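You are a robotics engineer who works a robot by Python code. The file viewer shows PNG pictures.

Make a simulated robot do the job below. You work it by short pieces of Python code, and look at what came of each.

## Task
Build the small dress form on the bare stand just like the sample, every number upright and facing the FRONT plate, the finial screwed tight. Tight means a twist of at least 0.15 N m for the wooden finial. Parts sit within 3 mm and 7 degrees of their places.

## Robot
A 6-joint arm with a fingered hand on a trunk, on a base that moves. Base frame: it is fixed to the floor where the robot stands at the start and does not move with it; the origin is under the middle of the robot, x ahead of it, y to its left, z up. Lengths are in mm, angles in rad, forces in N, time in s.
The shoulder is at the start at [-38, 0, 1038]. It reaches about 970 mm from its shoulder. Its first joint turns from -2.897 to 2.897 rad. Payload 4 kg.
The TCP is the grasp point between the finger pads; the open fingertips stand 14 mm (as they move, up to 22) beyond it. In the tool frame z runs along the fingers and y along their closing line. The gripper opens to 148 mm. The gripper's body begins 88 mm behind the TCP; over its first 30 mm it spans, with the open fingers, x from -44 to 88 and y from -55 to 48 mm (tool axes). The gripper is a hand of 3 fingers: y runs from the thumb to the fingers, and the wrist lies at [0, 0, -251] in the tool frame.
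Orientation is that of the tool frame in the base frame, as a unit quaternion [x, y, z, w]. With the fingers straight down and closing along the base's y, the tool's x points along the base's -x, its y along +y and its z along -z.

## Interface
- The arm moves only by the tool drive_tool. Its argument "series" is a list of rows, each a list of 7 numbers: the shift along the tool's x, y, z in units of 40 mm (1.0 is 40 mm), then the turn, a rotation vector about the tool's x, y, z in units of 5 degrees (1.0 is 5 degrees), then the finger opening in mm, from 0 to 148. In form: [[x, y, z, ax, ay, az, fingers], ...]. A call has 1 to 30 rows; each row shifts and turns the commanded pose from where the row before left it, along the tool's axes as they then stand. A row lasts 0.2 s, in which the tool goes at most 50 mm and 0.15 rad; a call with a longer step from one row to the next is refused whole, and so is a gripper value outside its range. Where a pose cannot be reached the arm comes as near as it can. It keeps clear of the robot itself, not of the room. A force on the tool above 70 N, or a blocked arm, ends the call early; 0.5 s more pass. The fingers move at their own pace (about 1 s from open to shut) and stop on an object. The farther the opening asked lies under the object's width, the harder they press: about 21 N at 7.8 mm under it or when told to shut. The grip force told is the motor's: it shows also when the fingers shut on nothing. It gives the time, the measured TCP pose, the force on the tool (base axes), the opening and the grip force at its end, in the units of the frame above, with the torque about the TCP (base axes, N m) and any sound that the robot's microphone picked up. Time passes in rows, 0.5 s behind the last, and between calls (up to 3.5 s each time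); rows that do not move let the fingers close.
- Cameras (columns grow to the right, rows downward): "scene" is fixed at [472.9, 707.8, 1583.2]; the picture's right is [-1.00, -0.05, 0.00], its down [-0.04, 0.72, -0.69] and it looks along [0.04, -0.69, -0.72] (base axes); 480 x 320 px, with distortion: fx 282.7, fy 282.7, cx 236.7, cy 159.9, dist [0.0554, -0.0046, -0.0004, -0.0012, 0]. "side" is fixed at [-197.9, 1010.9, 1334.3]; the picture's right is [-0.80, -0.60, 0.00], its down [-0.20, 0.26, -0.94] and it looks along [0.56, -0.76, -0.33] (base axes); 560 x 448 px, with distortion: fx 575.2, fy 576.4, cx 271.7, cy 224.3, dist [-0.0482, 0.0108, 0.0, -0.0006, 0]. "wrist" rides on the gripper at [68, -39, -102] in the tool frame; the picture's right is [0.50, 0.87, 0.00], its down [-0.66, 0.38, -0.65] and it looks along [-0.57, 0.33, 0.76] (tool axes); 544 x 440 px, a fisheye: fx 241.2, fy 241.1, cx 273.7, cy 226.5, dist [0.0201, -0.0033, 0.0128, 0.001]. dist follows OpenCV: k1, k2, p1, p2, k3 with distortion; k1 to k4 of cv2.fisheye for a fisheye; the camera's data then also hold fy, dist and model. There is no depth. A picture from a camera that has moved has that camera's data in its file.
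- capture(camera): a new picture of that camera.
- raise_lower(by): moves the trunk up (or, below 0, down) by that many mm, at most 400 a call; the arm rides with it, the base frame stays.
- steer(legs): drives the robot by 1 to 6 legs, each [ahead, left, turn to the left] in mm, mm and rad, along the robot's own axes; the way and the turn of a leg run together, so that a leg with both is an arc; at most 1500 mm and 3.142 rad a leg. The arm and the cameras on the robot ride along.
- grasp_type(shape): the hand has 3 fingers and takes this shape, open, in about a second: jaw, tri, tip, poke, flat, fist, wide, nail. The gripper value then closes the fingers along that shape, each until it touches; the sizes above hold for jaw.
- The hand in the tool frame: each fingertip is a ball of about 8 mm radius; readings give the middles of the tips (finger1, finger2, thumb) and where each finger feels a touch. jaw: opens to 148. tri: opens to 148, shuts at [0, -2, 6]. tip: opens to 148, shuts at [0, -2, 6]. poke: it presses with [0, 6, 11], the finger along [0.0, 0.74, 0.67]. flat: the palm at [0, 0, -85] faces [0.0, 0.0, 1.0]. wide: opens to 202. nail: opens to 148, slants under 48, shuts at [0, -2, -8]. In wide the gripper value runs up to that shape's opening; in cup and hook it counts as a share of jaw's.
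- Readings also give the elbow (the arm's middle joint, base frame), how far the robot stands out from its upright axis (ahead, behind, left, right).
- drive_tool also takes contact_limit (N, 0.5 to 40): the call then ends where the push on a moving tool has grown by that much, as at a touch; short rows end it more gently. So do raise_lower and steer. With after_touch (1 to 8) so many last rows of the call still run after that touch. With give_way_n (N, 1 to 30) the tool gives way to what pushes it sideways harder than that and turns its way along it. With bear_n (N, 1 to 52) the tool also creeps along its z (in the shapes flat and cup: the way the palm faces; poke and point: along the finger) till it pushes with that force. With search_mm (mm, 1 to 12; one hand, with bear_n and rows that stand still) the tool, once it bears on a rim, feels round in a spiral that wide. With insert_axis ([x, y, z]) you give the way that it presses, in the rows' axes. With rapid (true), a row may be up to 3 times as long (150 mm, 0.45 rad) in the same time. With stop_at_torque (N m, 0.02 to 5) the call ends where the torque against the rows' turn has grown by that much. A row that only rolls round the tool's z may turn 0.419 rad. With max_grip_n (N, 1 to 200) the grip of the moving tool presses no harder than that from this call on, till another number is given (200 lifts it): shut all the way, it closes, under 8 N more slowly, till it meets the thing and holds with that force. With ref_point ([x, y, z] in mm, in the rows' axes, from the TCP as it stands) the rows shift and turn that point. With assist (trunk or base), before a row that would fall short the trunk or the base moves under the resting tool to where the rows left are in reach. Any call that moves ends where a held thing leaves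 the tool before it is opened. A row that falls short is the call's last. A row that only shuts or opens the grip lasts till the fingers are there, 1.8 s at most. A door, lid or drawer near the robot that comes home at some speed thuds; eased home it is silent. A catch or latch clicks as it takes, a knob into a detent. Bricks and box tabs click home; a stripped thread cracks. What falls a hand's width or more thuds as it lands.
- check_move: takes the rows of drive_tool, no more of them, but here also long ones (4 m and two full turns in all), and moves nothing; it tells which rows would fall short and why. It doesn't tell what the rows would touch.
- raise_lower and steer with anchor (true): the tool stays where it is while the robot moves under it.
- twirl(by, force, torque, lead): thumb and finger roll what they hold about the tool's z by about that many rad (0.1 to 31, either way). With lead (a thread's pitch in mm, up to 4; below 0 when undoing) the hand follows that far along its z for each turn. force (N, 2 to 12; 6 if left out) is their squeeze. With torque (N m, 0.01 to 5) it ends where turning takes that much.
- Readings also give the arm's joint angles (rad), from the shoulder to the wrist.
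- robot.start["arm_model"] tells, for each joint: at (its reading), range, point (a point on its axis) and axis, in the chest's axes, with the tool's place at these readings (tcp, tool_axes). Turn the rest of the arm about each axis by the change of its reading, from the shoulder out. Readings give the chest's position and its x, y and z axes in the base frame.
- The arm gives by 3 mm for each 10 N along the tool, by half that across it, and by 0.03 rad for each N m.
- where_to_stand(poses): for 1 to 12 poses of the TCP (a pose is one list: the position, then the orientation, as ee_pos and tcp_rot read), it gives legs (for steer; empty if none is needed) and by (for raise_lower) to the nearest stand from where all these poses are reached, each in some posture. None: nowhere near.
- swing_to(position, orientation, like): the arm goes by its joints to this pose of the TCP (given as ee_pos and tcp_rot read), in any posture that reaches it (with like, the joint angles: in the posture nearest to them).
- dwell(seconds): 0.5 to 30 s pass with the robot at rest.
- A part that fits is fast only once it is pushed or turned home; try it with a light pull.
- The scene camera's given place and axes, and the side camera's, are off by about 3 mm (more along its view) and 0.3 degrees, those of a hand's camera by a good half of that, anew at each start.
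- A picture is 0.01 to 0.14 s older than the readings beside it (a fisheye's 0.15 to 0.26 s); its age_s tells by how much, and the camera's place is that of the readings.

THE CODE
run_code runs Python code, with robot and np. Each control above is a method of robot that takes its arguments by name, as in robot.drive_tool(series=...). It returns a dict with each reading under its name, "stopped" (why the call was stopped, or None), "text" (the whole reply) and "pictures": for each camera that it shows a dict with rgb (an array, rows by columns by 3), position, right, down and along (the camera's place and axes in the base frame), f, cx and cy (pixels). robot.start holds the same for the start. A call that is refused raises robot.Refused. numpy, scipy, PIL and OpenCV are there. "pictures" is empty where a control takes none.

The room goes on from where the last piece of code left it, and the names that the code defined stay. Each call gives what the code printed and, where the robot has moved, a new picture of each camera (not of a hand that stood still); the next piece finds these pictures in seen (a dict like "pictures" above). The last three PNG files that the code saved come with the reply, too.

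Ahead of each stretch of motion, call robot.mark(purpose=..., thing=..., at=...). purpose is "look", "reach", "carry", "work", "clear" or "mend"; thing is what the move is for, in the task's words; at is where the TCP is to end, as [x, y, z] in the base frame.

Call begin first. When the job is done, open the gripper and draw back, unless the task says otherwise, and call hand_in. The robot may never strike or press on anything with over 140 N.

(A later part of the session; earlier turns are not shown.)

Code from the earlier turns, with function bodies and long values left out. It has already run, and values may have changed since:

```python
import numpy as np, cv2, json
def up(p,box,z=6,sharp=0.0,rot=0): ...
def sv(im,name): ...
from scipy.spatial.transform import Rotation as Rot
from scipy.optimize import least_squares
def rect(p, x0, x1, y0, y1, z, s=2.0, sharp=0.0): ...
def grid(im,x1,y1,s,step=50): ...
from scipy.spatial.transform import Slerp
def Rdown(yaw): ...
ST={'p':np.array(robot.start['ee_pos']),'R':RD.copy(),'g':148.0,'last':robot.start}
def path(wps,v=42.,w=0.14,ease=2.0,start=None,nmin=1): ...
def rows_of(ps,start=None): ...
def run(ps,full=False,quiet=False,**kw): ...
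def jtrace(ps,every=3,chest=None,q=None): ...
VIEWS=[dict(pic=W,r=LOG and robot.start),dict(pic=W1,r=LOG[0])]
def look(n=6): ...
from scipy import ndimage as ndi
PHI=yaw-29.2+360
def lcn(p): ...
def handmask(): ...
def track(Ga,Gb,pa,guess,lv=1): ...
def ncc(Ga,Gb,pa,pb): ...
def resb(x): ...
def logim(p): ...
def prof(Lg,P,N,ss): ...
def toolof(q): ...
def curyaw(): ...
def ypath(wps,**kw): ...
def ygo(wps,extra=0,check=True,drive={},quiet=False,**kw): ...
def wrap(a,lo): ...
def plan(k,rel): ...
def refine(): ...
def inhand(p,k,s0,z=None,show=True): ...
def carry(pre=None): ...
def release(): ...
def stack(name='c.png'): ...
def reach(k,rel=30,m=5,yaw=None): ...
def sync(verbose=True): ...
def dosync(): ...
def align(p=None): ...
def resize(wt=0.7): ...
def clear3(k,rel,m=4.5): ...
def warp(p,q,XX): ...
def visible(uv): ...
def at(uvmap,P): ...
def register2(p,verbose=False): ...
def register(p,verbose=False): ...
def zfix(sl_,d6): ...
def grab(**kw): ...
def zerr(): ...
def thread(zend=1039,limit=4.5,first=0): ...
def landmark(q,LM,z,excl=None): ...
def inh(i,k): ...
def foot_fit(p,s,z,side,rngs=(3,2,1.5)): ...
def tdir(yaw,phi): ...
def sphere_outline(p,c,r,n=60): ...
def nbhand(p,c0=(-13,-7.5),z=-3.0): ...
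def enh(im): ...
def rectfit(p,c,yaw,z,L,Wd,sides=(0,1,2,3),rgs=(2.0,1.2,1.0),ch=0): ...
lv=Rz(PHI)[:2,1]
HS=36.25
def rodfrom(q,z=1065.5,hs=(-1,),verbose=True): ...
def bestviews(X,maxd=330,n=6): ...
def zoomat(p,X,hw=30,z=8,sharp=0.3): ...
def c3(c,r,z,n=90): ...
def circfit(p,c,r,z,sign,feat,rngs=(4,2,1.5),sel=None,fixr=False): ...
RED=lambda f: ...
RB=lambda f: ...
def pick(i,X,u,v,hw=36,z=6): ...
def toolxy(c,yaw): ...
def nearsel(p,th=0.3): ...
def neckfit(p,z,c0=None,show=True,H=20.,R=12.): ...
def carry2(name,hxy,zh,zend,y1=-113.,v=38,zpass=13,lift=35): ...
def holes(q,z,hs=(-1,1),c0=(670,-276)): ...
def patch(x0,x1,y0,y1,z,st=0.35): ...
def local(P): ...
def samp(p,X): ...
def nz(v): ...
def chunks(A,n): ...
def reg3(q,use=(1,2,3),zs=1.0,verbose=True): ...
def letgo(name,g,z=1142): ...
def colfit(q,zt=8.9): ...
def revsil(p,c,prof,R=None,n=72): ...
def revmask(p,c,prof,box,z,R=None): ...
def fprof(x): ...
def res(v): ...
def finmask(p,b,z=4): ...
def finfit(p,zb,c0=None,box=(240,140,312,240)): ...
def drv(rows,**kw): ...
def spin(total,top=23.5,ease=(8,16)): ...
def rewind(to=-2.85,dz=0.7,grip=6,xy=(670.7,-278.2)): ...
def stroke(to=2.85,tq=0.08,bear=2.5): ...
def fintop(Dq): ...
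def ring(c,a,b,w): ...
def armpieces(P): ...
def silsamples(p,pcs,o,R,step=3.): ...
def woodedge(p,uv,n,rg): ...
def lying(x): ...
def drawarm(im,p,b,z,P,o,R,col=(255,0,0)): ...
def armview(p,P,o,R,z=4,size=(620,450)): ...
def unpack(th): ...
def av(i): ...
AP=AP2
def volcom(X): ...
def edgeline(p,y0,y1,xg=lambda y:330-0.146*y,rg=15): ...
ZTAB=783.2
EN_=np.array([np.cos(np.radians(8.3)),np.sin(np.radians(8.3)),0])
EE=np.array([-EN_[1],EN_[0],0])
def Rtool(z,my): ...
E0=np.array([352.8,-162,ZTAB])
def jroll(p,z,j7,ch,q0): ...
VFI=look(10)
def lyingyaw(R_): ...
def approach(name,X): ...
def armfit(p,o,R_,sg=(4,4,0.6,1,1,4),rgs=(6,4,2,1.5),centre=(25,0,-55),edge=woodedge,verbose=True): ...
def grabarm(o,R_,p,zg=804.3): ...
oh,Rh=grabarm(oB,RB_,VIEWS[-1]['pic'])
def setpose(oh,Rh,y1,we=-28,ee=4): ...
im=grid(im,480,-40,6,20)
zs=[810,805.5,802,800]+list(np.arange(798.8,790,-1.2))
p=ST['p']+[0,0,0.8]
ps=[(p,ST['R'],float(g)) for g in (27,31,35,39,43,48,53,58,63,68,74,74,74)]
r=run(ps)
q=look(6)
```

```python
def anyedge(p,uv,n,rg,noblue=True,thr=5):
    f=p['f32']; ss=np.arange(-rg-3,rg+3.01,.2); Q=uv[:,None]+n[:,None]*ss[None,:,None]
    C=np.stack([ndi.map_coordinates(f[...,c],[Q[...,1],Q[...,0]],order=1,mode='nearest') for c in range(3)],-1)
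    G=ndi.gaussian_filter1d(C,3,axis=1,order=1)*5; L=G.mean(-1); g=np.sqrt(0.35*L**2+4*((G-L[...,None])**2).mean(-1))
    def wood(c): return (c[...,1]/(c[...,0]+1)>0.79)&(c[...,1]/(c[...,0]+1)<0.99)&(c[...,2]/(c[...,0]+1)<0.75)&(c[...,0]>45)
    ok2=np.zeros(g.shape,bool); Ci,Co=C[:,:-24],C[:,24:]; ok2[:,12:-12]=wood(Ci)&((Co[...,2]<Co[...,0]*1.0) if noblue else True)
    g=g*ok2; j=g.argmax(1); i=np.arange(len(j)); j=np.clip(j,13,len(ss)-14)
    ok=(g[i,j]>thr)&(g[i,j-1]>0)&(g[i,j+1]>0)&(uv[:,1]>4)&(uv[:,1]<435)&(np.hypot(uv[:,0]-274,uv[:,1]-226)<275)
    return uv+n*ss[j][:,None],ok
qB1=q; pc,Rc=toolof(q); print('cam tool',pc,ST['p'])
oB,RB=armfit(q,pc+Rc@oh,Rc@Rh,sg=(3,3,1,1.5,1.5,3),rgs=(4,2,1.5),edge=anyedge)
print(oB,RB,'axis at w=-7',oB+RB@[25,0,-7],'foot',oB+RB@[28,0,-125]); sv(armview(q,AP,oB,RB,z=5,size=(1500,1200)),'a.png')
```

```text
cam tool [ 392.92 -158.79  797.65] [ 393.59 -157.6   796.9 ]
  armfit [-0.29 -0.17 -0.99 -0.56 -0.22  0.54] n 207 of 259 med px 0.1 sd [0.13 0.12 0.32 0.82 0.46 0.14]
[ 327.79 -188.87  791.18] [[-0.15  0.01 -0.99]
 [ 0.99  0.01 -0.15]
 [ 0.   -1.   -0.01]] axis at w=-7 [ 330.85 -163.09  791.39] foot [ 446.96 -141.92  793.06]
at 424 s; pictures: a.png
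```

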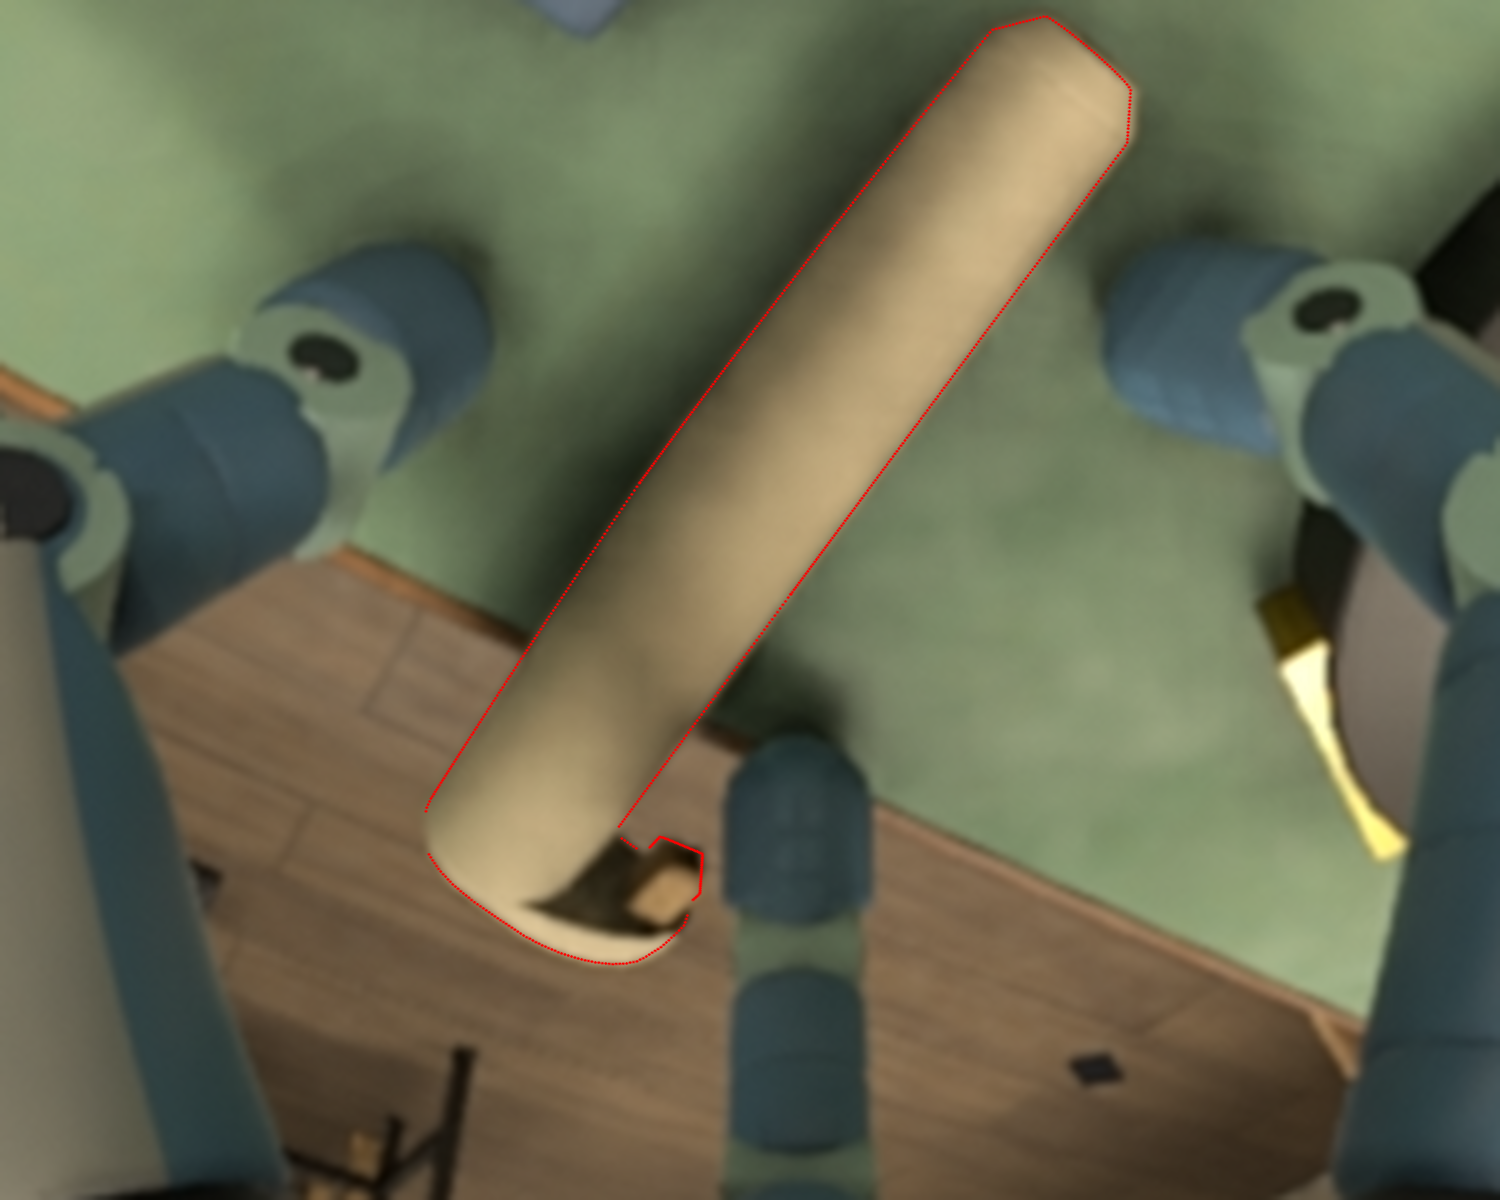

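```python
def chuckR(R_): return Rtool(-R_[:,2],R_[:,0])
def swing(oB,RB,back=38,g=52.):
    zl=-RB[:,2]*[1,1,0]; zl/=np.linalg.norm(zl); RL=Rtool(zl,RB[:,0]*[1,1,0]); pL=oB+RB@[25,0,-7]-5.4*zl; R0=ST['R']; p0=ST['p']
    sl=Slerp([0,1],Rot.from_matrix([R0,RL])); f=lambda t:sl(t).as_matrix()
    wps=[(p0+[0,0,30],f(0.02),74.),(pL+20*zl+[0,0,68],f(0.38),66.),(pL-38*zl+[0,0,42],f(0.8),58.),(pL-back*zl+[0,0,0],RL,g)]
    return path(wps,v=30,w=0.125),pL,RL
ps,pL,RL=swing(oB,RB); print(len(ps),pL); jtrace(ps,1)
print(robot.check_move(series=rows_of(ps[:30]))['text'])
```

```text
15 [ 325.52 -163.93  791.39]
0 [ 393.59 -157.6   808.65] [0.77 0.35 2.45 0.55 0.24 0.05] 0.0
1 [ 393.25 -157.62  830.47] [ 0.82  0.28  2.48  0.67  0.29 -0.1 ] 0.0
2 [ 387.23 -157.96  841.73] [ 0.92  0.24  2.54  1.07  0.34 -0.59] 0.0
3 [ 375.92 -158.63  850.46] [ 1.06  0.24  2.57  1.26  0.46 -0.89] 6.3
4 [ 362.24 -159.52  856.38] [ 1.21  0.28  2.57  1.31  0.61 -1.08] 16.5
5 [ 349.11 -160.5   859.19] [ 1.35  0.35  2.57  1.33  0.75 -1.26] 21.7
6 [ 337.57 -161.7   858.89] [ 1.48  0.45  2.57  1.34  0.87 -1.43] 21.3
7 [ 323.96 -163.64  856.34] [ 1.61  0.56  2.57  1.34  0.98 -1.59] 15.1
8 [ 310.01 -165.89  851.95] [ 1.72  0.67  2.57  1.31  1.06 -1.72] 3.5
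9 [ 297.94 -167.98  846.08] [ 1.8   0.8   2.52  1.26  1.15 -1.79] 0.0
10 [ 289.95 -169.42  839.06] [ 1.85  0.93  2.45  1.2   1.24 -1.84] 0.0
11 [ 287.97 -169.79  830.91] [ 1.87  1.05  2.38  1.16  1.33 -1.87] 0.0
12 [ 287.97 -169.79  816.57] [ 1.87  1.19  2.29  1.14  1.43 -1.91] 0.0
13 [ 287.97 -169.79  799.44] [ 1.85  1.32  2.2   1.12  1.52 -1.94] 0.0
14 [ 287.97 -169.79  791.39] [ 1.84  1.38  2.16  1.11  1.57 -1.95] 0.0
would fall short: row 4, 5, 6, 7, 8, 9, 10, 11, 12, 13, 14 (row 4: joint 3 at its end (1 is at the shoulder); short by 8.0 mm and 0.07 rad; another posture of the arm reaches the last pose; with assist the robot looks for a place from which the rows are in reach)
fingertips at the last pose, as now bent (base frame): [[297.0, -190.0, 830.0], [297.0, -191.0, 752.0], [287.0, -124.0, 791.0]]
at 424 s; pictures: scene, wrist, side
```

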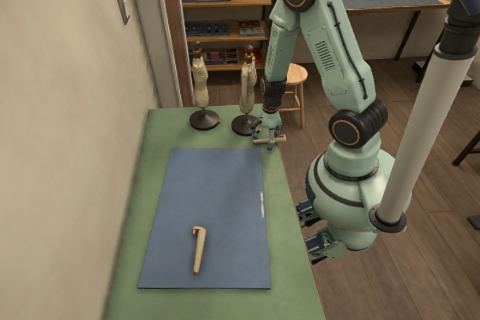

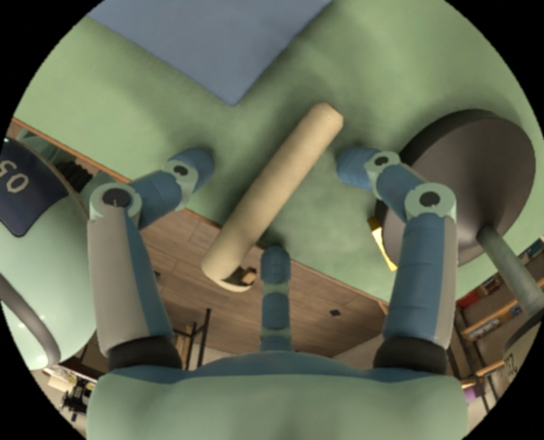

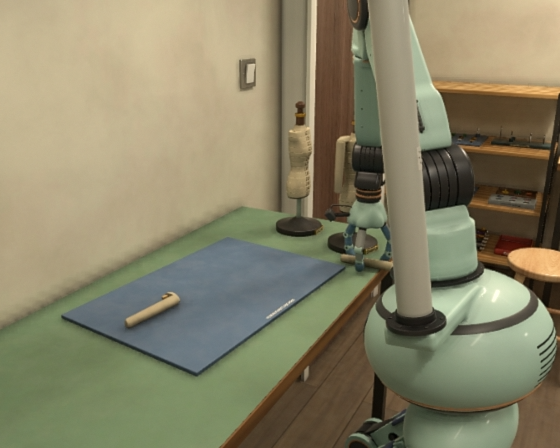

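```python
def swing(oB,RB,back=38,g=52.,k=1.):
    zl=-RB[:,2]*[1,1,0]; zl/=np.linalg.norm(zl); RL=Rtool(zl,RB[:,0]*[1,1,0]); pL=oB+RB@[25,0,-7]-5.4*zl; R0=ST['R']; p0=ST['p']
    sl=Slerp([0,1],Rot.from_matrix([R0,RL])); f=lambda t,a:Rot.from_rotvec(np.radians(a*k)*np.cross(sl(t).as_matrix()[:,2],EE)).as_matrix()@sl(t).as_matrix()
    wps=[(p0+[0,0,28],f(0.01,1),74.),(pL+42*zl+[0,0,56]-8*EE,f(0.17,6),70.),(pL+5*zl+[0,0,58]-12*EE,f(0.45,7.5),64.),(pL-36*zl+[0,0,36]-5*EE,f(0.8,2),58.),(pL-back*zl+[0,0,0],RL,g)]
    return path(wps,v=30,w=0.125),pL,RL
ps,pL,RL=swing(oB,RB); print(len(ps),pL); jtrace(ps,1)
print(robot.check_move(series=rows_of(ps[:30]))['text'])
# clearance of the fingertips from the lying arm and the table
def tips(g): r=g/2+8; return np.array([[r*.866,r*.5,6],[-r*.866,r*.5,6],[0,-r,6]])
AX=np.array([oB+RB@[25,0,w] for w in np.arange(-128,8,4.)]+[oB+RB@[u,0,0] for u in (0,8,16)])
for p,R,g in ps:
    T=p+tips(g)@R.T; print(np.round(np.linalg.norm(T[:,None]-AX[None],axis=2).min(1)-20), np.round(np.hypot(np.maximum(0,-(T-E0)@EN_),np.maximum(0,T[:,2]-782))-9), 'wrist',(p-251*R[:,2]).round())
```

```text
15 [ 325.52 -163.93  791.39]
0 [ 393.59 -157.6   808.88] [0.77 0.35 2.45 0.53 0.25 0.07] 0.0
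1 [ 392.2  -158.03  830.75] [ 0.83  0.29  2.46  0.62  0.33 -0.07] 0.0
2 [ 379.36 -162.01  843.23] [ 0.97  0.27  2.49  0.89  0.43 -0.46] 0.0
3 [ 365.83 -166.06  847.63] [ 1.12  0.29  2.51  1.05  0.55 -0.75] 0.0
4 [ 355.21 -169.66  848.55] [ 1.24  0.34  2.52  1.18  0.65 -1.01] 0.0
5 [ 345.04 -172.99  849.13] [ 1.36  0.41  2.52  1.23  0.77 -1.2 ] 0.0
6 [ 335.15 -174.9   849.38] [ 1.47  0.49  2.51  1.23  0.88 -1.34] 0.0
7 [ 324.78 -175.01  848.65] [ 1.57  0.58  2.5   1.24  0.98 -1.48] 0.0
8 [ 313.07 -174.94  845.32] [ 1.67  0.69  2.49  1.23  1.07 -1.6 ] 0.0
9 [ 302.02 -174.81  839.91] [ 1.75  0.81  2.45  1.2   1.16 -1.7 ] 0.0
10 [ 293.76 -174.62  833.1 ] [ 1.81  0.94  2.4   1.17  1.25 -1.78] 0.0
11 [ 290.25 -174.31  825.34] [ 1.84  1.06  2.34  1.15  1.34 -1.84] 0.0
12 [ 288.79 -172.86  812.97] [ 1.85  1.19  2.27  1.13  1.44 -1.89] 0.0
13 [ 288.06 -170.78  798.36] [ 1.85  1.32  2.19  1.12  1.53 -1.93] 0.0
14 [ 287.97 -169.79  791.39] [ 1.84  1.38  2.16  1.11  1.57 -1.95] 0.0
every row is in reach
fingertips at the last pose, as now bent (base frame): [[297.0, -191.0, 830.0], [297.0, -192.0, 752.0], [287.0, -124.0, 791.0]]
[ 6. 11. 22.] [12. 11. 12.] wrist [ 393. -160. 1060.]
[21. 22. 33.] [35. 31. 35.] wrist [ 379. -169. 1081.]
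[36. 23. 41.] [52. 39. 49.] wrist [ 339. -188. 1090.]
[44. 19. 44.] [60. 42. 55.] wrist [ 299. -206. 1086.]
[50. 16. 44.] [65. 43. 56.] wrist [ 260. -216. 1076.]
[55. 14. 43.] [70. 45. 58.] wrist [ 223. -226. 1062.]
[59. 13. 43.] [74. 47. 60.] wrist [ 188. -234. 1044.]
[61. 13. 43.] [77. 50. 63.] wrist [ 154. -235. 1023.]
[58. 15. 41.] [78. 54. 65.] wrist [ 121. -232.  997.]
[54. 17. 39.] [79. 58. 66.] wrist [  92. -229.  966.]
[50. 19. 37.] [79. 60. 67.] wrist [  69. -225.  932.]
[46. 17. 33.] [78. 58. 64.] wrist [  54. -221.  896.]
[37. 16. 27.] [72. 54. 58.] wrist [  45. -217.  853.]
[27. 19. 23.] [65. 52. 53.] wrist [  41. -211.  811.]
[22. 22. 23.] [62. 50. 51.] wrist [  40. -209.  791.]
at 424 s; pictures: scene, wrist, side
```

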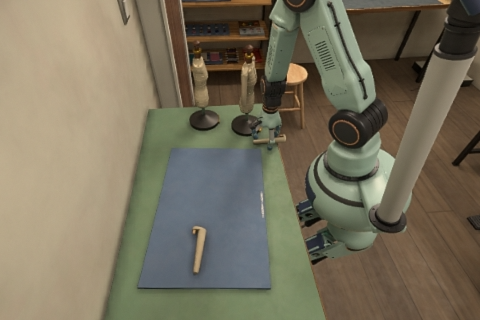

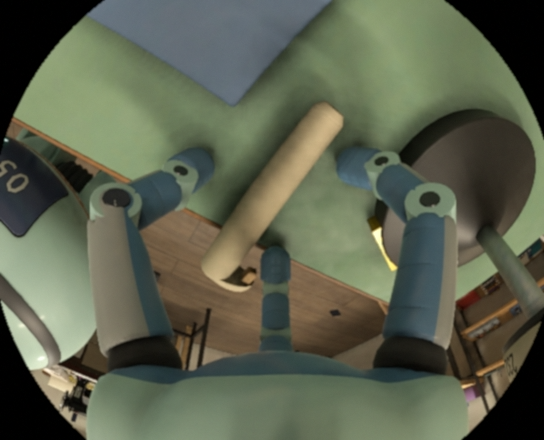

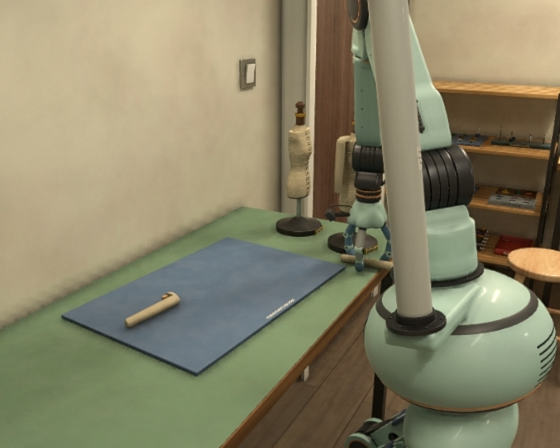

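```python
def swing(oB,RB,back=38,g=52.,k=1.):
    zl=-RB[:,2]*[1,1,0]; zl/=np.linalg.norm(zl); RL=Rtool(zl,RB[:,0]*[1,1,0]); pL=oB+RB@[25,0,-7]-5.4*zl; R0=ST['R']; p0=ST['p']
    sl=Slerp([0,1],Rot.from_matrix([R0,RL])); f=lambda t,a:Rot.from_rotvec(np.radians(a*k)*np.cross(sl(t).as_matrix()[:,2],EE)).as_matrix()@sl(t).as_matrix()
    wps=[(p0+[0,0,30],f(0.01,1),74.),(pL+42*zl+[0,0,60]-9*EE,f(0.17,6),68.),(pL+5*zl+[0,0,63]-13*EE,f(0.45,7.5),62.),(pL-37*zl+[0,0,38]-5*EE,f(0.8,2),57.),(pL-back*zl+[0,0,0],RL,g)]
    ps=path(wps,v=26,w=0.105); gl=ST['g']; out=[]
    for p,R,g_ in ps:
        if abs(g_-gl)>=3 and (abs(g_-g)>=3 or g_==g): gl=g_
        out.append((p,R,float(gl)))
    return out+[(out[-1][0],out[-1][1],g)],pL,RL
ps,pL,RL=swing(oB,RB); tx=robot.check_move(series=rows_of(ps[:30]))['text']; print(len(ps),tx); assert 'every row is in reach' in tx
robot.mark(purpose='reach',thing='arm',at=[float(x) for x in pL])
r=run(ps); dosync(); q=look(6); qB2=q
pc,Rc=toolof(q); print('cam tool',pc,ST['p'],np.degrees(Rot.from_matrix(Rc@ST['R'].T).as_rotvec()))
im=armview(q,AP,oB,RB,z=5,size=(1500,1200)); sv(im,'a.png')
```

```text
19 every row is in reach
fingertips at the last pose, as now bent (base frame): [[297.0, -191.0, 830.0], [297.0, -192.0, 752.0], [287.0, -125.0, 791.0]]
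t 428.4 stop: None | pos [ 288.  -170.4  790.5] err [ 0.03 -0.61 -0.89] rot err deg [-0.07 -0.17  0.13]
   F [0.7, -0.6, 0.0] T [0.03, 0.0, 0.0] w 52.1 gf 0.1 tips [[29.0, 16.5, 6.5], [-29.2, 17.0, 5.5], [-0.9, -34.5, 6.2]] q [1.847, 1.379, 0.0, 2.154, 1.108, 1.569, -1.951]
    {"joints allow a turn about the tool's z of": [4.712, -0.698]}
sync 14 [-0.12 -0.23  0.03] [-0.05  0.05 -0.03] rms 0.26
cam tool [ 288.76 -169.03  791.29] [ 287.85 -170.02  791.43] [-0.03 -0.08  0.19]
at 428 s; pictures: scene, wrist, side, a.png
```

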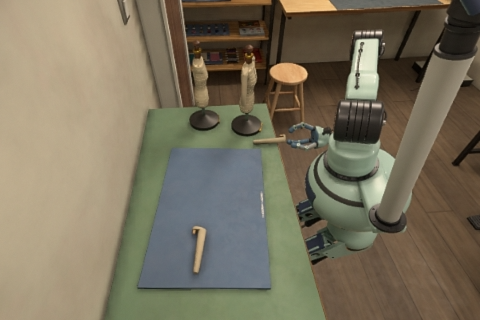

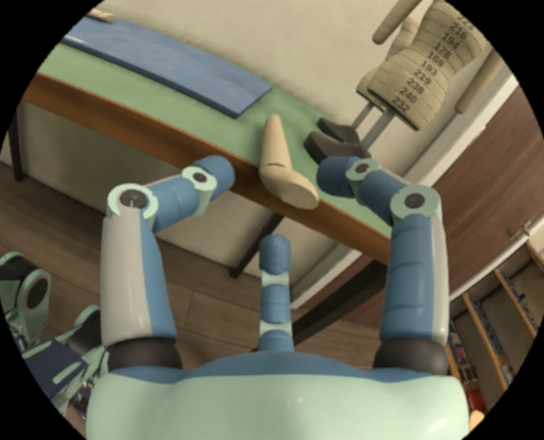

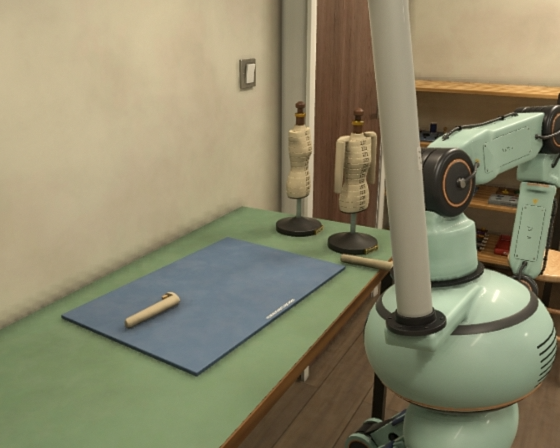

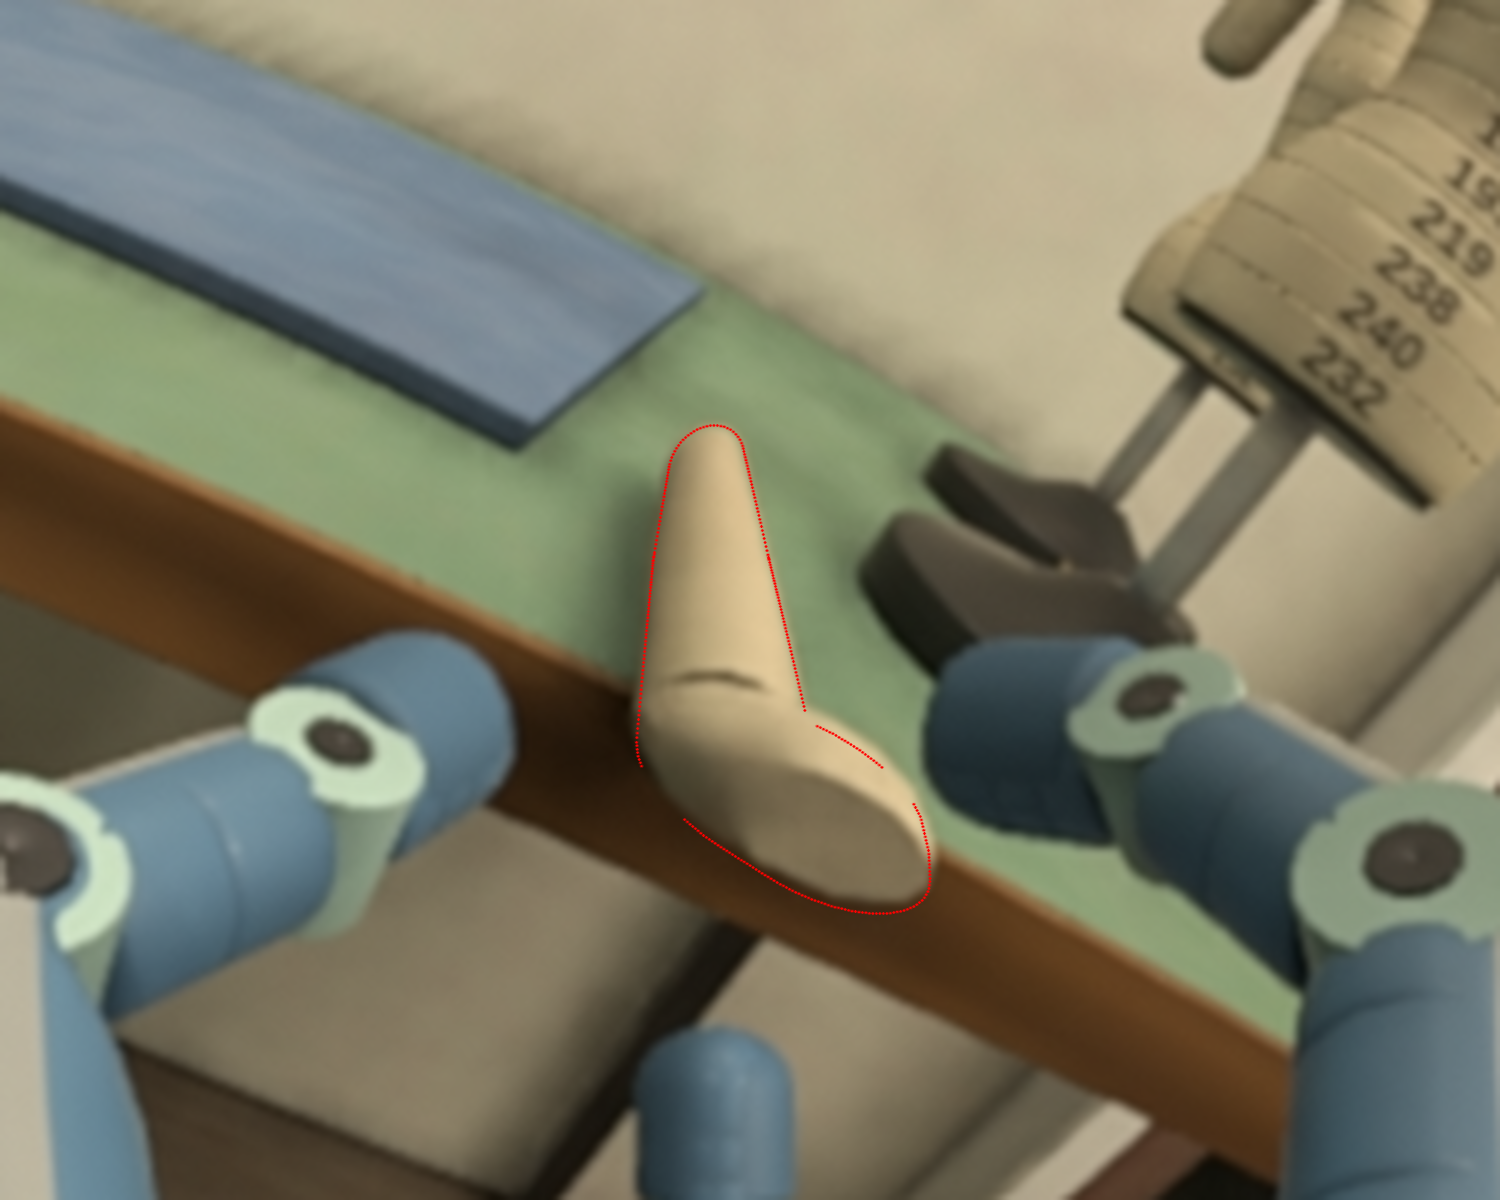

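```python
o2,R2=armfit(q,oB,RB,sg=(1.5,1.5,1.5,1.5,0.6,0.6),rgs=(3,2,1.5),edge=anyedge,centre=(25,0,-7))
sv(armview(q,AP,o2,R2,z=7,size=(1500,1300)),'a.png')
pc,Rc=toolof(q); ot,Rt=Rc.T@(o2-pc),Rc.T@R2; print('axis in cam-tool',ot+Rt@[25,0,-7],Rt)
COt=np.array([1.8,-0.8,0]); d=ot+Rt@[25,0,-7]-COt-[0,0,5.4]; pG=ST['p']+ST['R']@d; print(d,pG)
# chuck geometry
th=np.linspace(0,2*np.pi,721); c=np.interp(7,[0,64.3],[AP['c0'],AP['cm']]); a=np.interp(7,[0,64.3],[AP['a0'],AP['am']]); El=np.c_[c+a*np.cos(th),10.1*np.sin(th)]
f=lambda x:[x[0]+x[1]-6.3-(c+a),np.linalg.norm(El-[x[0]-x[1]/2,x[1]*.866],axis=1).min()-6.3]
print(least_squares(f,[25,17]).x)
```

```text
armfit [ 1.01  0.44  0.76 -1.08  0.41 -0.15] n 111 of 114 med px 0.11 sd [0.7  0.25 0.42 0.76 0.31 0.2 ]
axis in cam-tool [ 0.85  0.46 43.57] [[-0.01 -1.   -0.  ]
 [-1.    0.01 -0.01]
 [ 0.01  0.   -1.  ]]
[-0.95  1.26 38.17] [ 325.76 -165.4   790.44]
[25.11 17.34]
at 428 s; pictures: a.png
```

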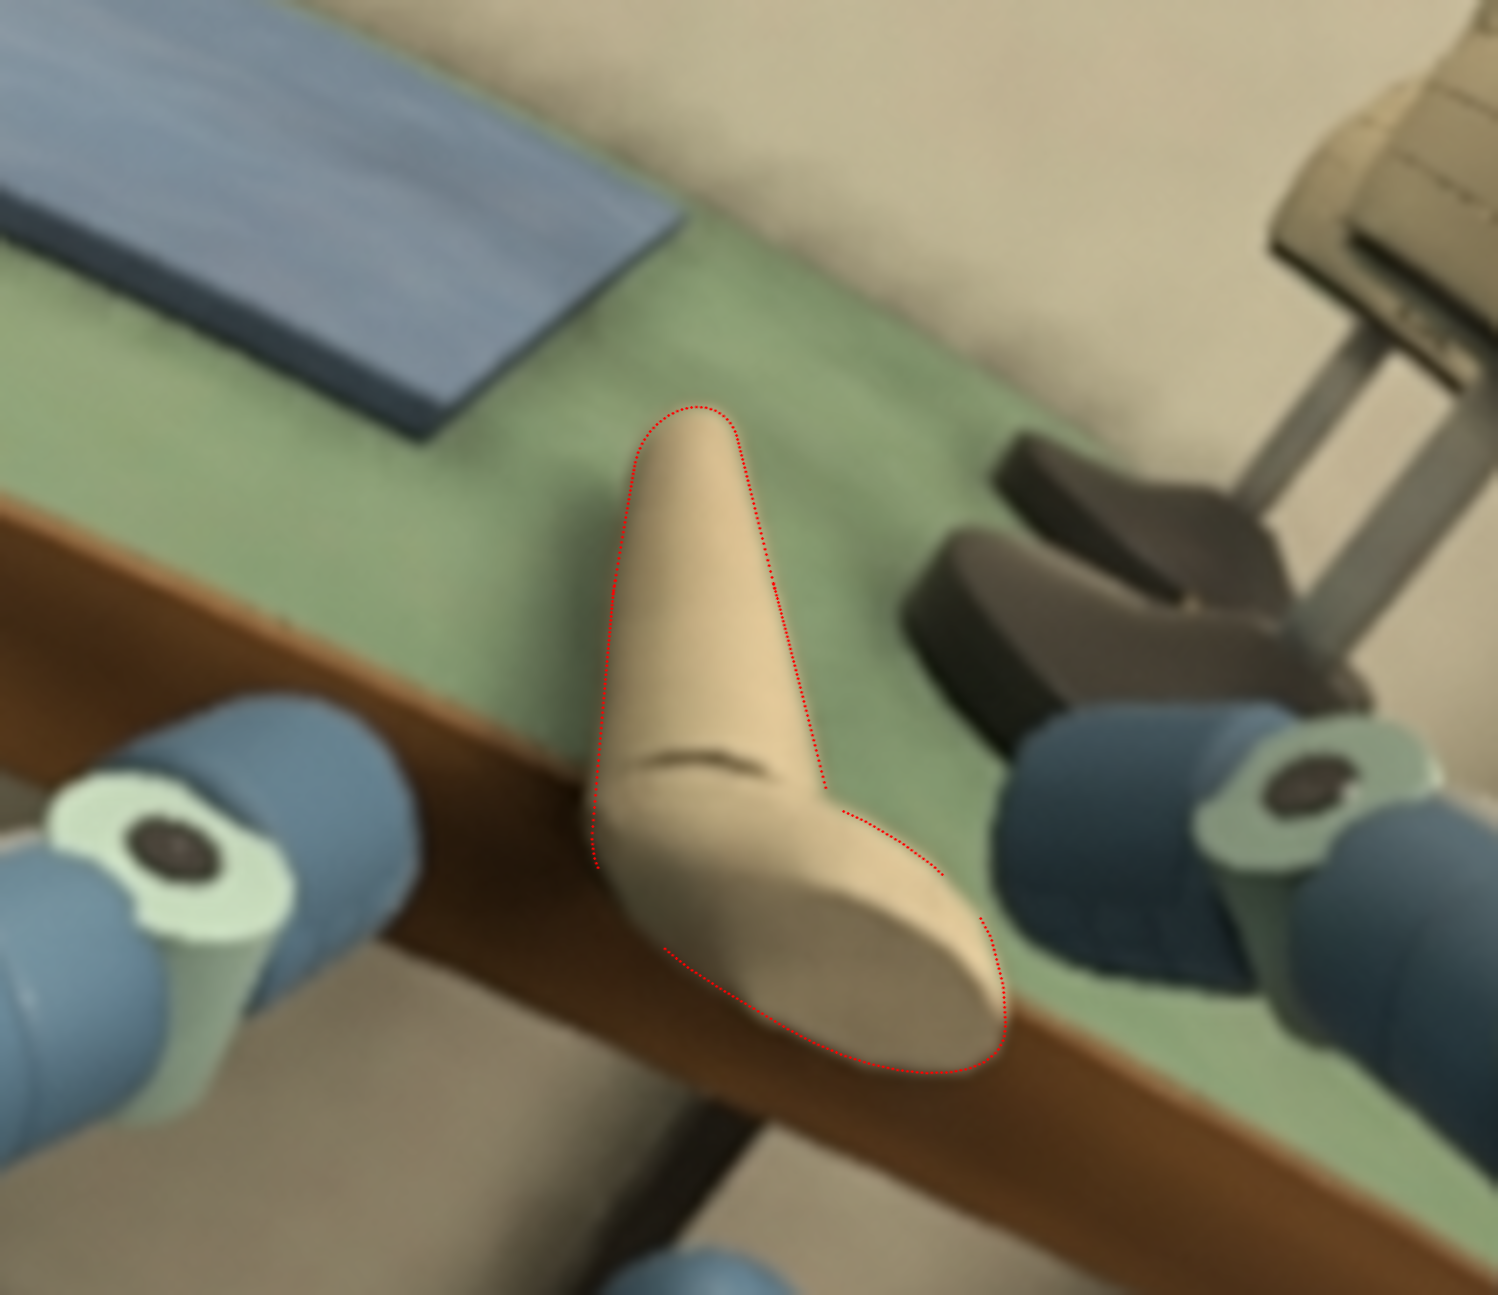

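```python
pG=pG+[0,0,0.4]
robot.mark(purpose='reach',thing='arm',at=[float(x) for x in pG])
ps=path([(pG,ST['R'],None)],v=11); gs=np.r_[52,48,44,40,[40]*10]; ps=[(p,R,float(gs[i])) for i,(p,R,g) in enumerate(ps)]
ps+=[(pG,ST['R'],float(x)) for x in (36,32.5,29,25.5,22,18.5,15,11,11,11)]
r=run(ps,max_grip_n=9); dosync(); q=look(6); qB3=q
o3,R3=armfit(q,o2,R2,sg=(1.5,1.5,1.5,3,1.5,1.5),rgs=(3,2,1.5),edge=anyedge,centre=(25,0,-7))
sv(armview(q,AP,o3,R3,z=6,size=(1500,1300)),'a.png')
pc,Rc=toolof(q); oh,Rh=Rc.T@(o3-pc),Rc.T@R3; print(oh,Rh,oh+Rh@[25,0,-7])
```

```text
t 432.5 stop: None | pos [ 325.7 -165.8  791.5] err [-0.06 -0.4   0.66] rot err deg [ 0.05 -0.05  0.08]
   F [0.7, -1.0, -0.3] T [0.01, 0.02, -0.01] w 26.4 gf 8.9 tips [[15.9, 8.9, 5.0], [-16.1, 8.6, 5.2], [0.1, -19.2, 5.5]] q [1.717, 1.37, 0.0, 2.197, 1.227, 1.6, -2.004]
    {'mean force': [-0.08, -0.02, 0.11], 'touch': [[11.0, 7.1, 4.9], [-10.8, 8.2, 5.4], [-0.9, -13.4, 5.3]], "joints allow a turn about the tool's z of": [4.887, -0.873]}
sync 14 [-0.39  0.1  -0.11] [ 0.   -0.01  0.02] rms 0.29
  armfit [-1.35 -0.54  0.1  -2.59 -0.77  0.12] n 106 of 155 med px 0.15 sd [0.55 0.31 0.52 0.8  0.38 0.21]
[ 1.81 23.79 -1.8 ] [[-0.06 -1.   -0.01]
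 [-1.    0.06 -0.  ]
 [ 0.    0.01 -1.  ]] [ 0.41 -1.15  5.26]
at 432 s; pictures: scene, wrist, side, a.png
```

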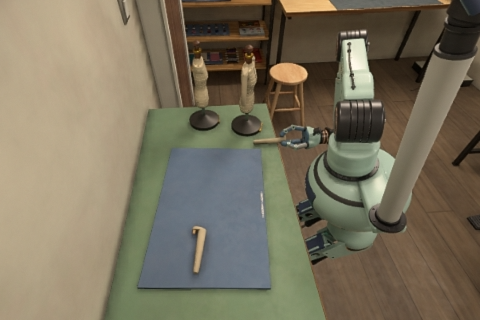

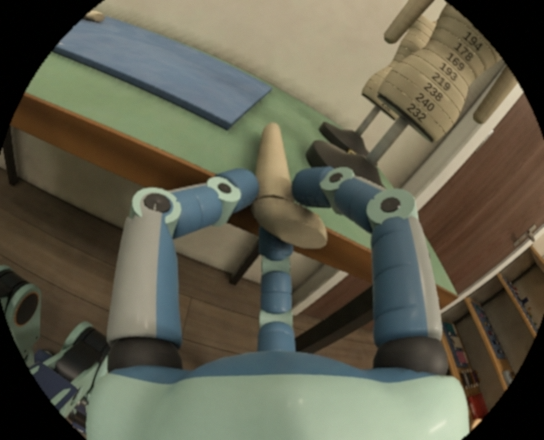

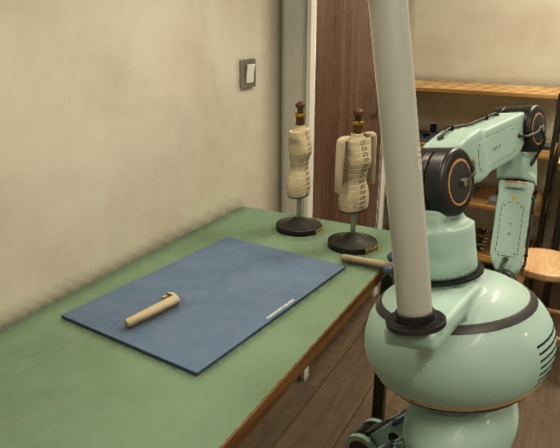

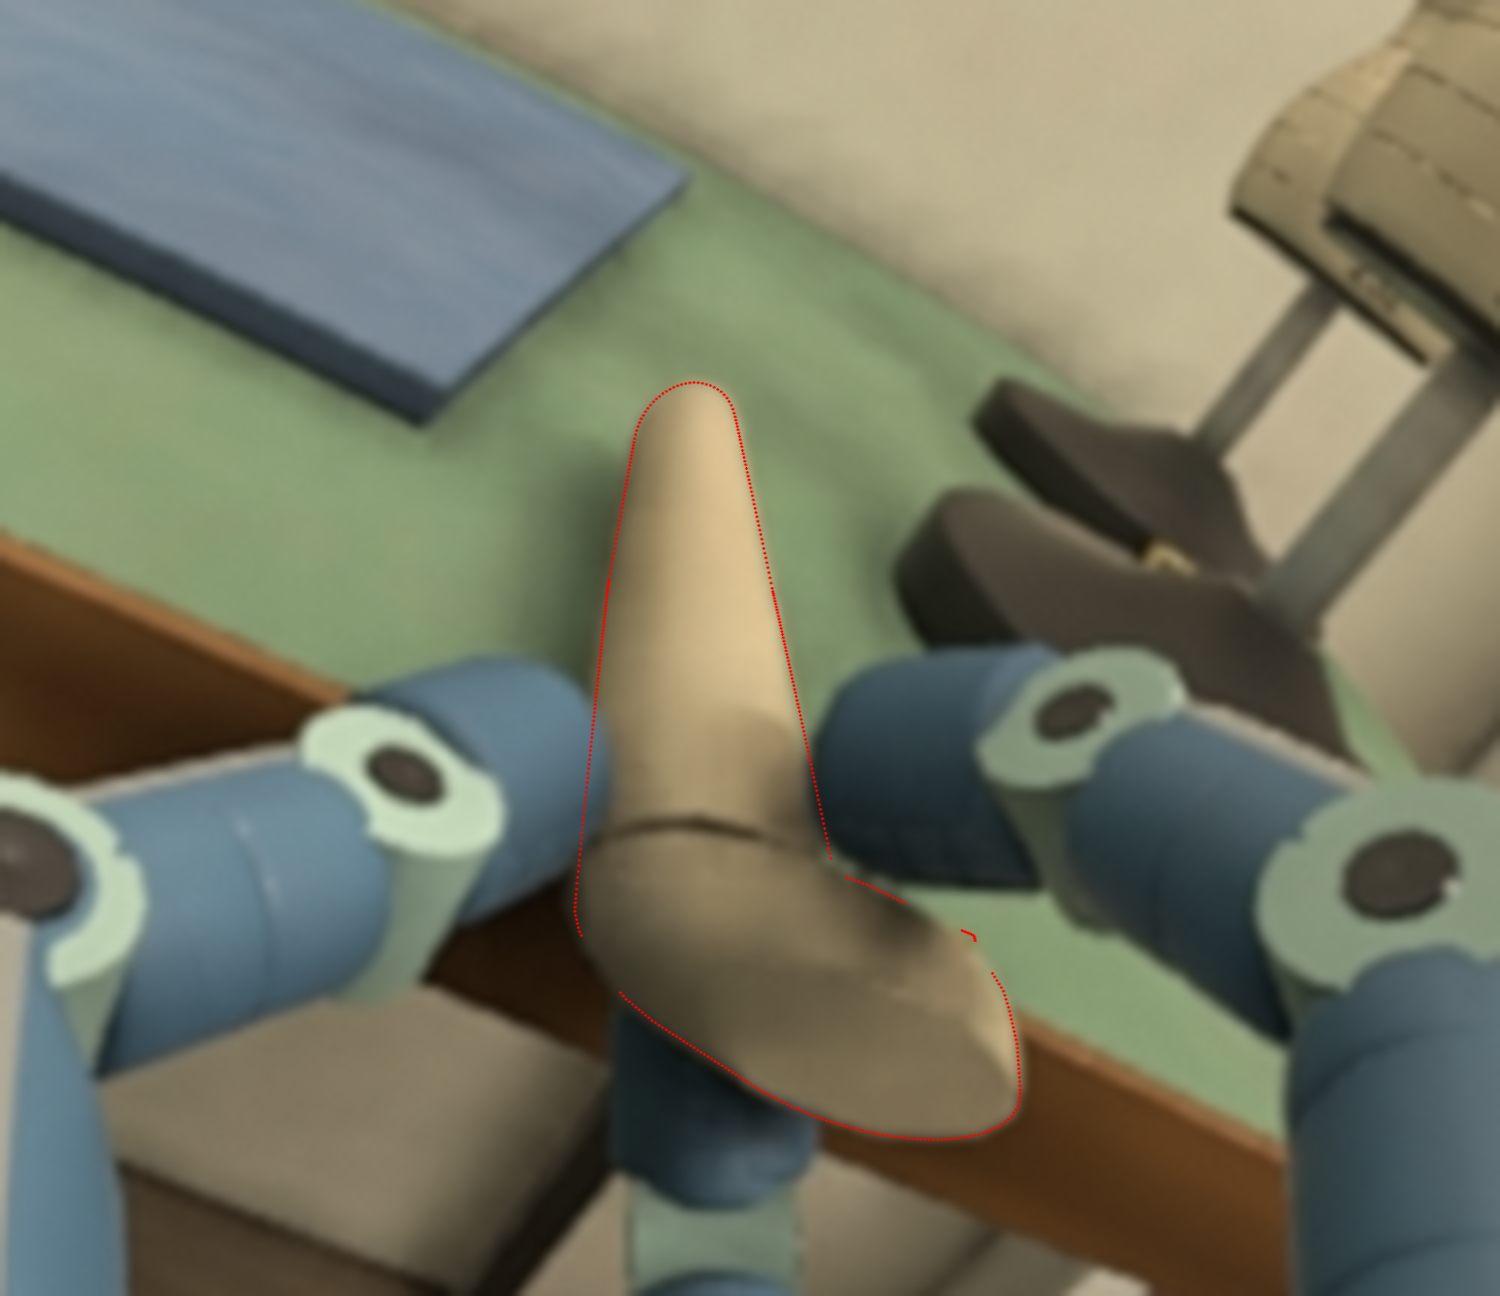

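```python
RODV_=np.array([669.3,-277.3]); HP=RODV_-HS*lv; HM=RODV_+HS*lv; print(HP,HM,HS,lv,PHI)
def pitched(yaw,el):
    """tool with the given yaw when upright, raised about its y axis to el degrees under the level"""
    return Rdown(yaw)@Rot.from_euler('y',90-el,degrees=True).as_matrix()
print(np.degrees(Rot.from_matrix(pitched(-171.2,0)@ST['R'].T).as_rotvec()))
def seg(P,a,b):
    t=np.clip(((P-a)@(b-a))/((b-a)@(b-a)),0,1); return np.linalg.norm(P-a-t[:,None]*(b-a),axis=1)
def obst(P,c,arms=(1,-1)):
    c=np.array(c,float); d=[seg(P,np.r_[c,905],np.r_[c,1040])-46,seg(P,np.r_[c,1040],np.r_[c,1132])-15,np.hypot(np.maximum(0,np.linalg.norm(P[:,:2]-c,axis=1)-66),np.maximum(0,P[:,2]-815))]
    for k in arms: d.append(seg(P,np.r_[c-k*61*lv,945],np.r_[c-k*61*lv,1066])-13)
    return np.min(d,0)
def handballs(g=26):
    B=[]; 
    for a in (30,150,270):
        e=np.array([np.cos(np.radians(a)),np.sin(np.radians(a)),0]); r=g/2+7
        B+=[(*(r*e+[0,0,6]),9),(*((r+14)*e+[0,0,-5]),10),(*((r+28)*e+[0,0,-22]),11),(*((r+22)*e+[0,0,-55]),11)]
    B+=[(0,0,-125,52),(0,0,-180,40),(0,0,-251,62),(72,-42,-112,27)]
    return np.array(B)
def clear(ps,form_arms=(),every=1):
    B=handballs(); Ab=np.array([np.r_[oh+Rh@[26,0,w],12] for w in (-20,-45,-70,-95,-120)])
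    for i,(p,R,g) in enumerate(ps):
        if i%every and i!=len(ps)-1: continue
        H=p+B[:,:3]@R.T; A_=p+Ab[:,:3]@R.T
        print(i,p.round(),'sample hand %.0f arm %.0f | form hand %.0f arm %.0f | foot z %.0f'%((obst(H,(480,-255))-B[:,3]).min(),(obst(A_,(480,-255))-12).min(),(obst(H,RODV_,form_arms)-B[:,3]).min(),(obst(A_,RODV_,form_arms)-12).min(),A_[-1,2]-12))
yv=-171.3+3.3; p0=ST['p']
tH=np.r_[HP-(Rdown(yv)@oh)[:2],1092]; print(tH)
wps=[(p0+[2,0,16],pitched(-171.2,0.5),None),([355,-160,850],pitched(-169,14),None),([425,-130,915],pitched(-164,42),None),([510,-95,985],pitched(-164,70),None),([600,-110,1060],pitched(-166,88),None),(tH+np.r_[-26*lv,14],Rdown(yv),None)]
ps=path(wps,v=30,w=0.10); print(len(ps)); jtrace(ps,2); clear(ps); print(robot.check_move(series=rows_of(ps[:30]))['text'])
sv(up(VFI,(100,60,444,340),4,0.3),'a.png'); print(toolof(VFI)[0])
```

```text
[ 663.82 -241.47] [ 674.78 -313.13] 36.25 [ 0.15 -0.99] 188.70000000000002
[ 0.04 -0.04 -0.06]
[ 657.1  -218.57 1092.  ]
22
0 [ 326.63 -165.3   802.57] [0.7  1.94 0.91 0.03 0.79 1.31] 934.6
2 [ 346.41 -162.    839.98] [0.61 2.06 0.8  0.08 0.72 1.17] 871.9
4 [ 372.45 -154.14  869.15] [0.66 2.06 0.76 0.11 0.66 1.1 ] 804.0
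6 [ 400.29 -141.33  894.01] [0.72 2.06 0.73 0.14 0.6  1.06] 737.4
8 [ 430.47 -127.52  919.76] [0.8  2.06 0.69 0.17 0.54 1.01] 670.8
10 [ 463.   -109.5   946.79] [0.9  2.06 0.62 0.22 0.46 0.95] 606.2
12 [498.91 -95.93 975.88] [1.02 2.06 0.52 0.28 0.37 0.91] 541.5
14 [ 542.69  -97.33 1012.06] [1.13 2.06 0.35 0.37 0.32 0.88] 484.3
16 [ 587.89 -106.12 1049.75] [1.25 2.06 0.14 0.48 0.27 0.85] 437.8
18 [ 626.43 -134.62 1082.62] [1.3  2.06 0.03 0.46 0.32 0.85] 422.2
20 [ 649.37 -182.1  1102.62] [1.3  2.06 0.03 0.28 0.45 0.88] 423.0
21 [ 653.16 -192.87 1106.  ] [1.3  2.06 0.03 0.23 0.47 0.9 ] 423.5
0 [ 327. -165.  803.] sample hand 92 arm 38 | form hand 276 arm 184 | foot z 791
1 [ 334. -165.  823.] sample hand 87 arm 38 | form hand 269 arm 179 | foot z 802
2 [ 346. -162.  840.] sample hand 79 arm 40 | form hand 258 arm 172 | foot z 808
3 [ 359. -159.  855.] sample hand 74 arm 44 | form hand 249 arm 167 | foot z 812
4 [ 372. -154.  869.] sample hand 73 arm 49 | form hand 240 arm 163 | foot z 815
5 [ 386. -148.  882.] sample hand 61 arm 55 | form hand 233 arm 161 | foot z 817
6 [ 400. -141.  894.] sample hand 44 arm 63 | form hand 226 arm 160 | foot z 819
7 [ 415. -134.  906.] sample hand 33 arm 68 | form hand 212 arm 159 | foot z 822
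8 [ 430. -128.  920.] sample hand 28 arm 62 | form hand 198 arm 159 | foot z 827
9 [ 446. -119.  933.] sample hand 34 arm 61 | form hand 187 arm 159 | foot z 832
10 [ 463. -110.  947.] sample hand 35 arm 66 | form hand 177 arm 161 | foot z 838
11 [ 480. -101.  961.] sample hand 26 arm 75 | form hand 168 arm 163 | foot z 846
12 [499. -96. 976.] sample hand 26 arm 84 | form hand 158 arm 163 | foot z 856
13 [520. -95. 993.] sample hand 36 arm 92 | form hand 144 arm 160 | foot z 869
14 [ 543.  -97. 1012.] sample hand 47 arm 101 | form hand 130 arm 156 | foot z 885
15 [ 565. -101. 1031.] sample hand 59 arm 112 | form hand 118 arm 144 | foot z 902
16 [ 588. -106. 1050.] sample hand 74 arm 125 | form hand 109 arm 132 | foot z 920
17 [ 609. -115. 1068.] sample hand 91 arm 135 | form hand 101 arm 116 | foot z 938
18 [ 626. -135. 1083.] sample hand 98 arm 134 | form hand 86 arm 93 | foot z 952
19 [ 640. -159. 1094.] sample hand 102 arm 131 | form hand 68 arm 66 | foot z 964
20 [ 649. -182. 1103.] sample hand 106 arm 128 | form hand 50 arm 41 | foot z 972
21 [ 653. -193. 1106.] sample hand 109 arm 127 | form hand 43 arm 30 | foot z 976
would fall short: row 6, 7, 8, 9, 10, 11, 12, 13, 14 (row 6: joint 3 at its end (1 is at the shoulder); short by 10.0 mm and 0.052 rad; another posture of the arm reaches the last pose; with assist the robot looks for a place from which the rows are in reach)
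fingertips at the last pose, as now bent (base frame): [[671.0, -198.0, 1101.0], [639.0, -205.0, 1101.0], [649.0, -174.0, 1101.0]]
[ 669.06 -279.33 1163.61]
at 432 s; pictures: scene, wrist, side, a.png
```

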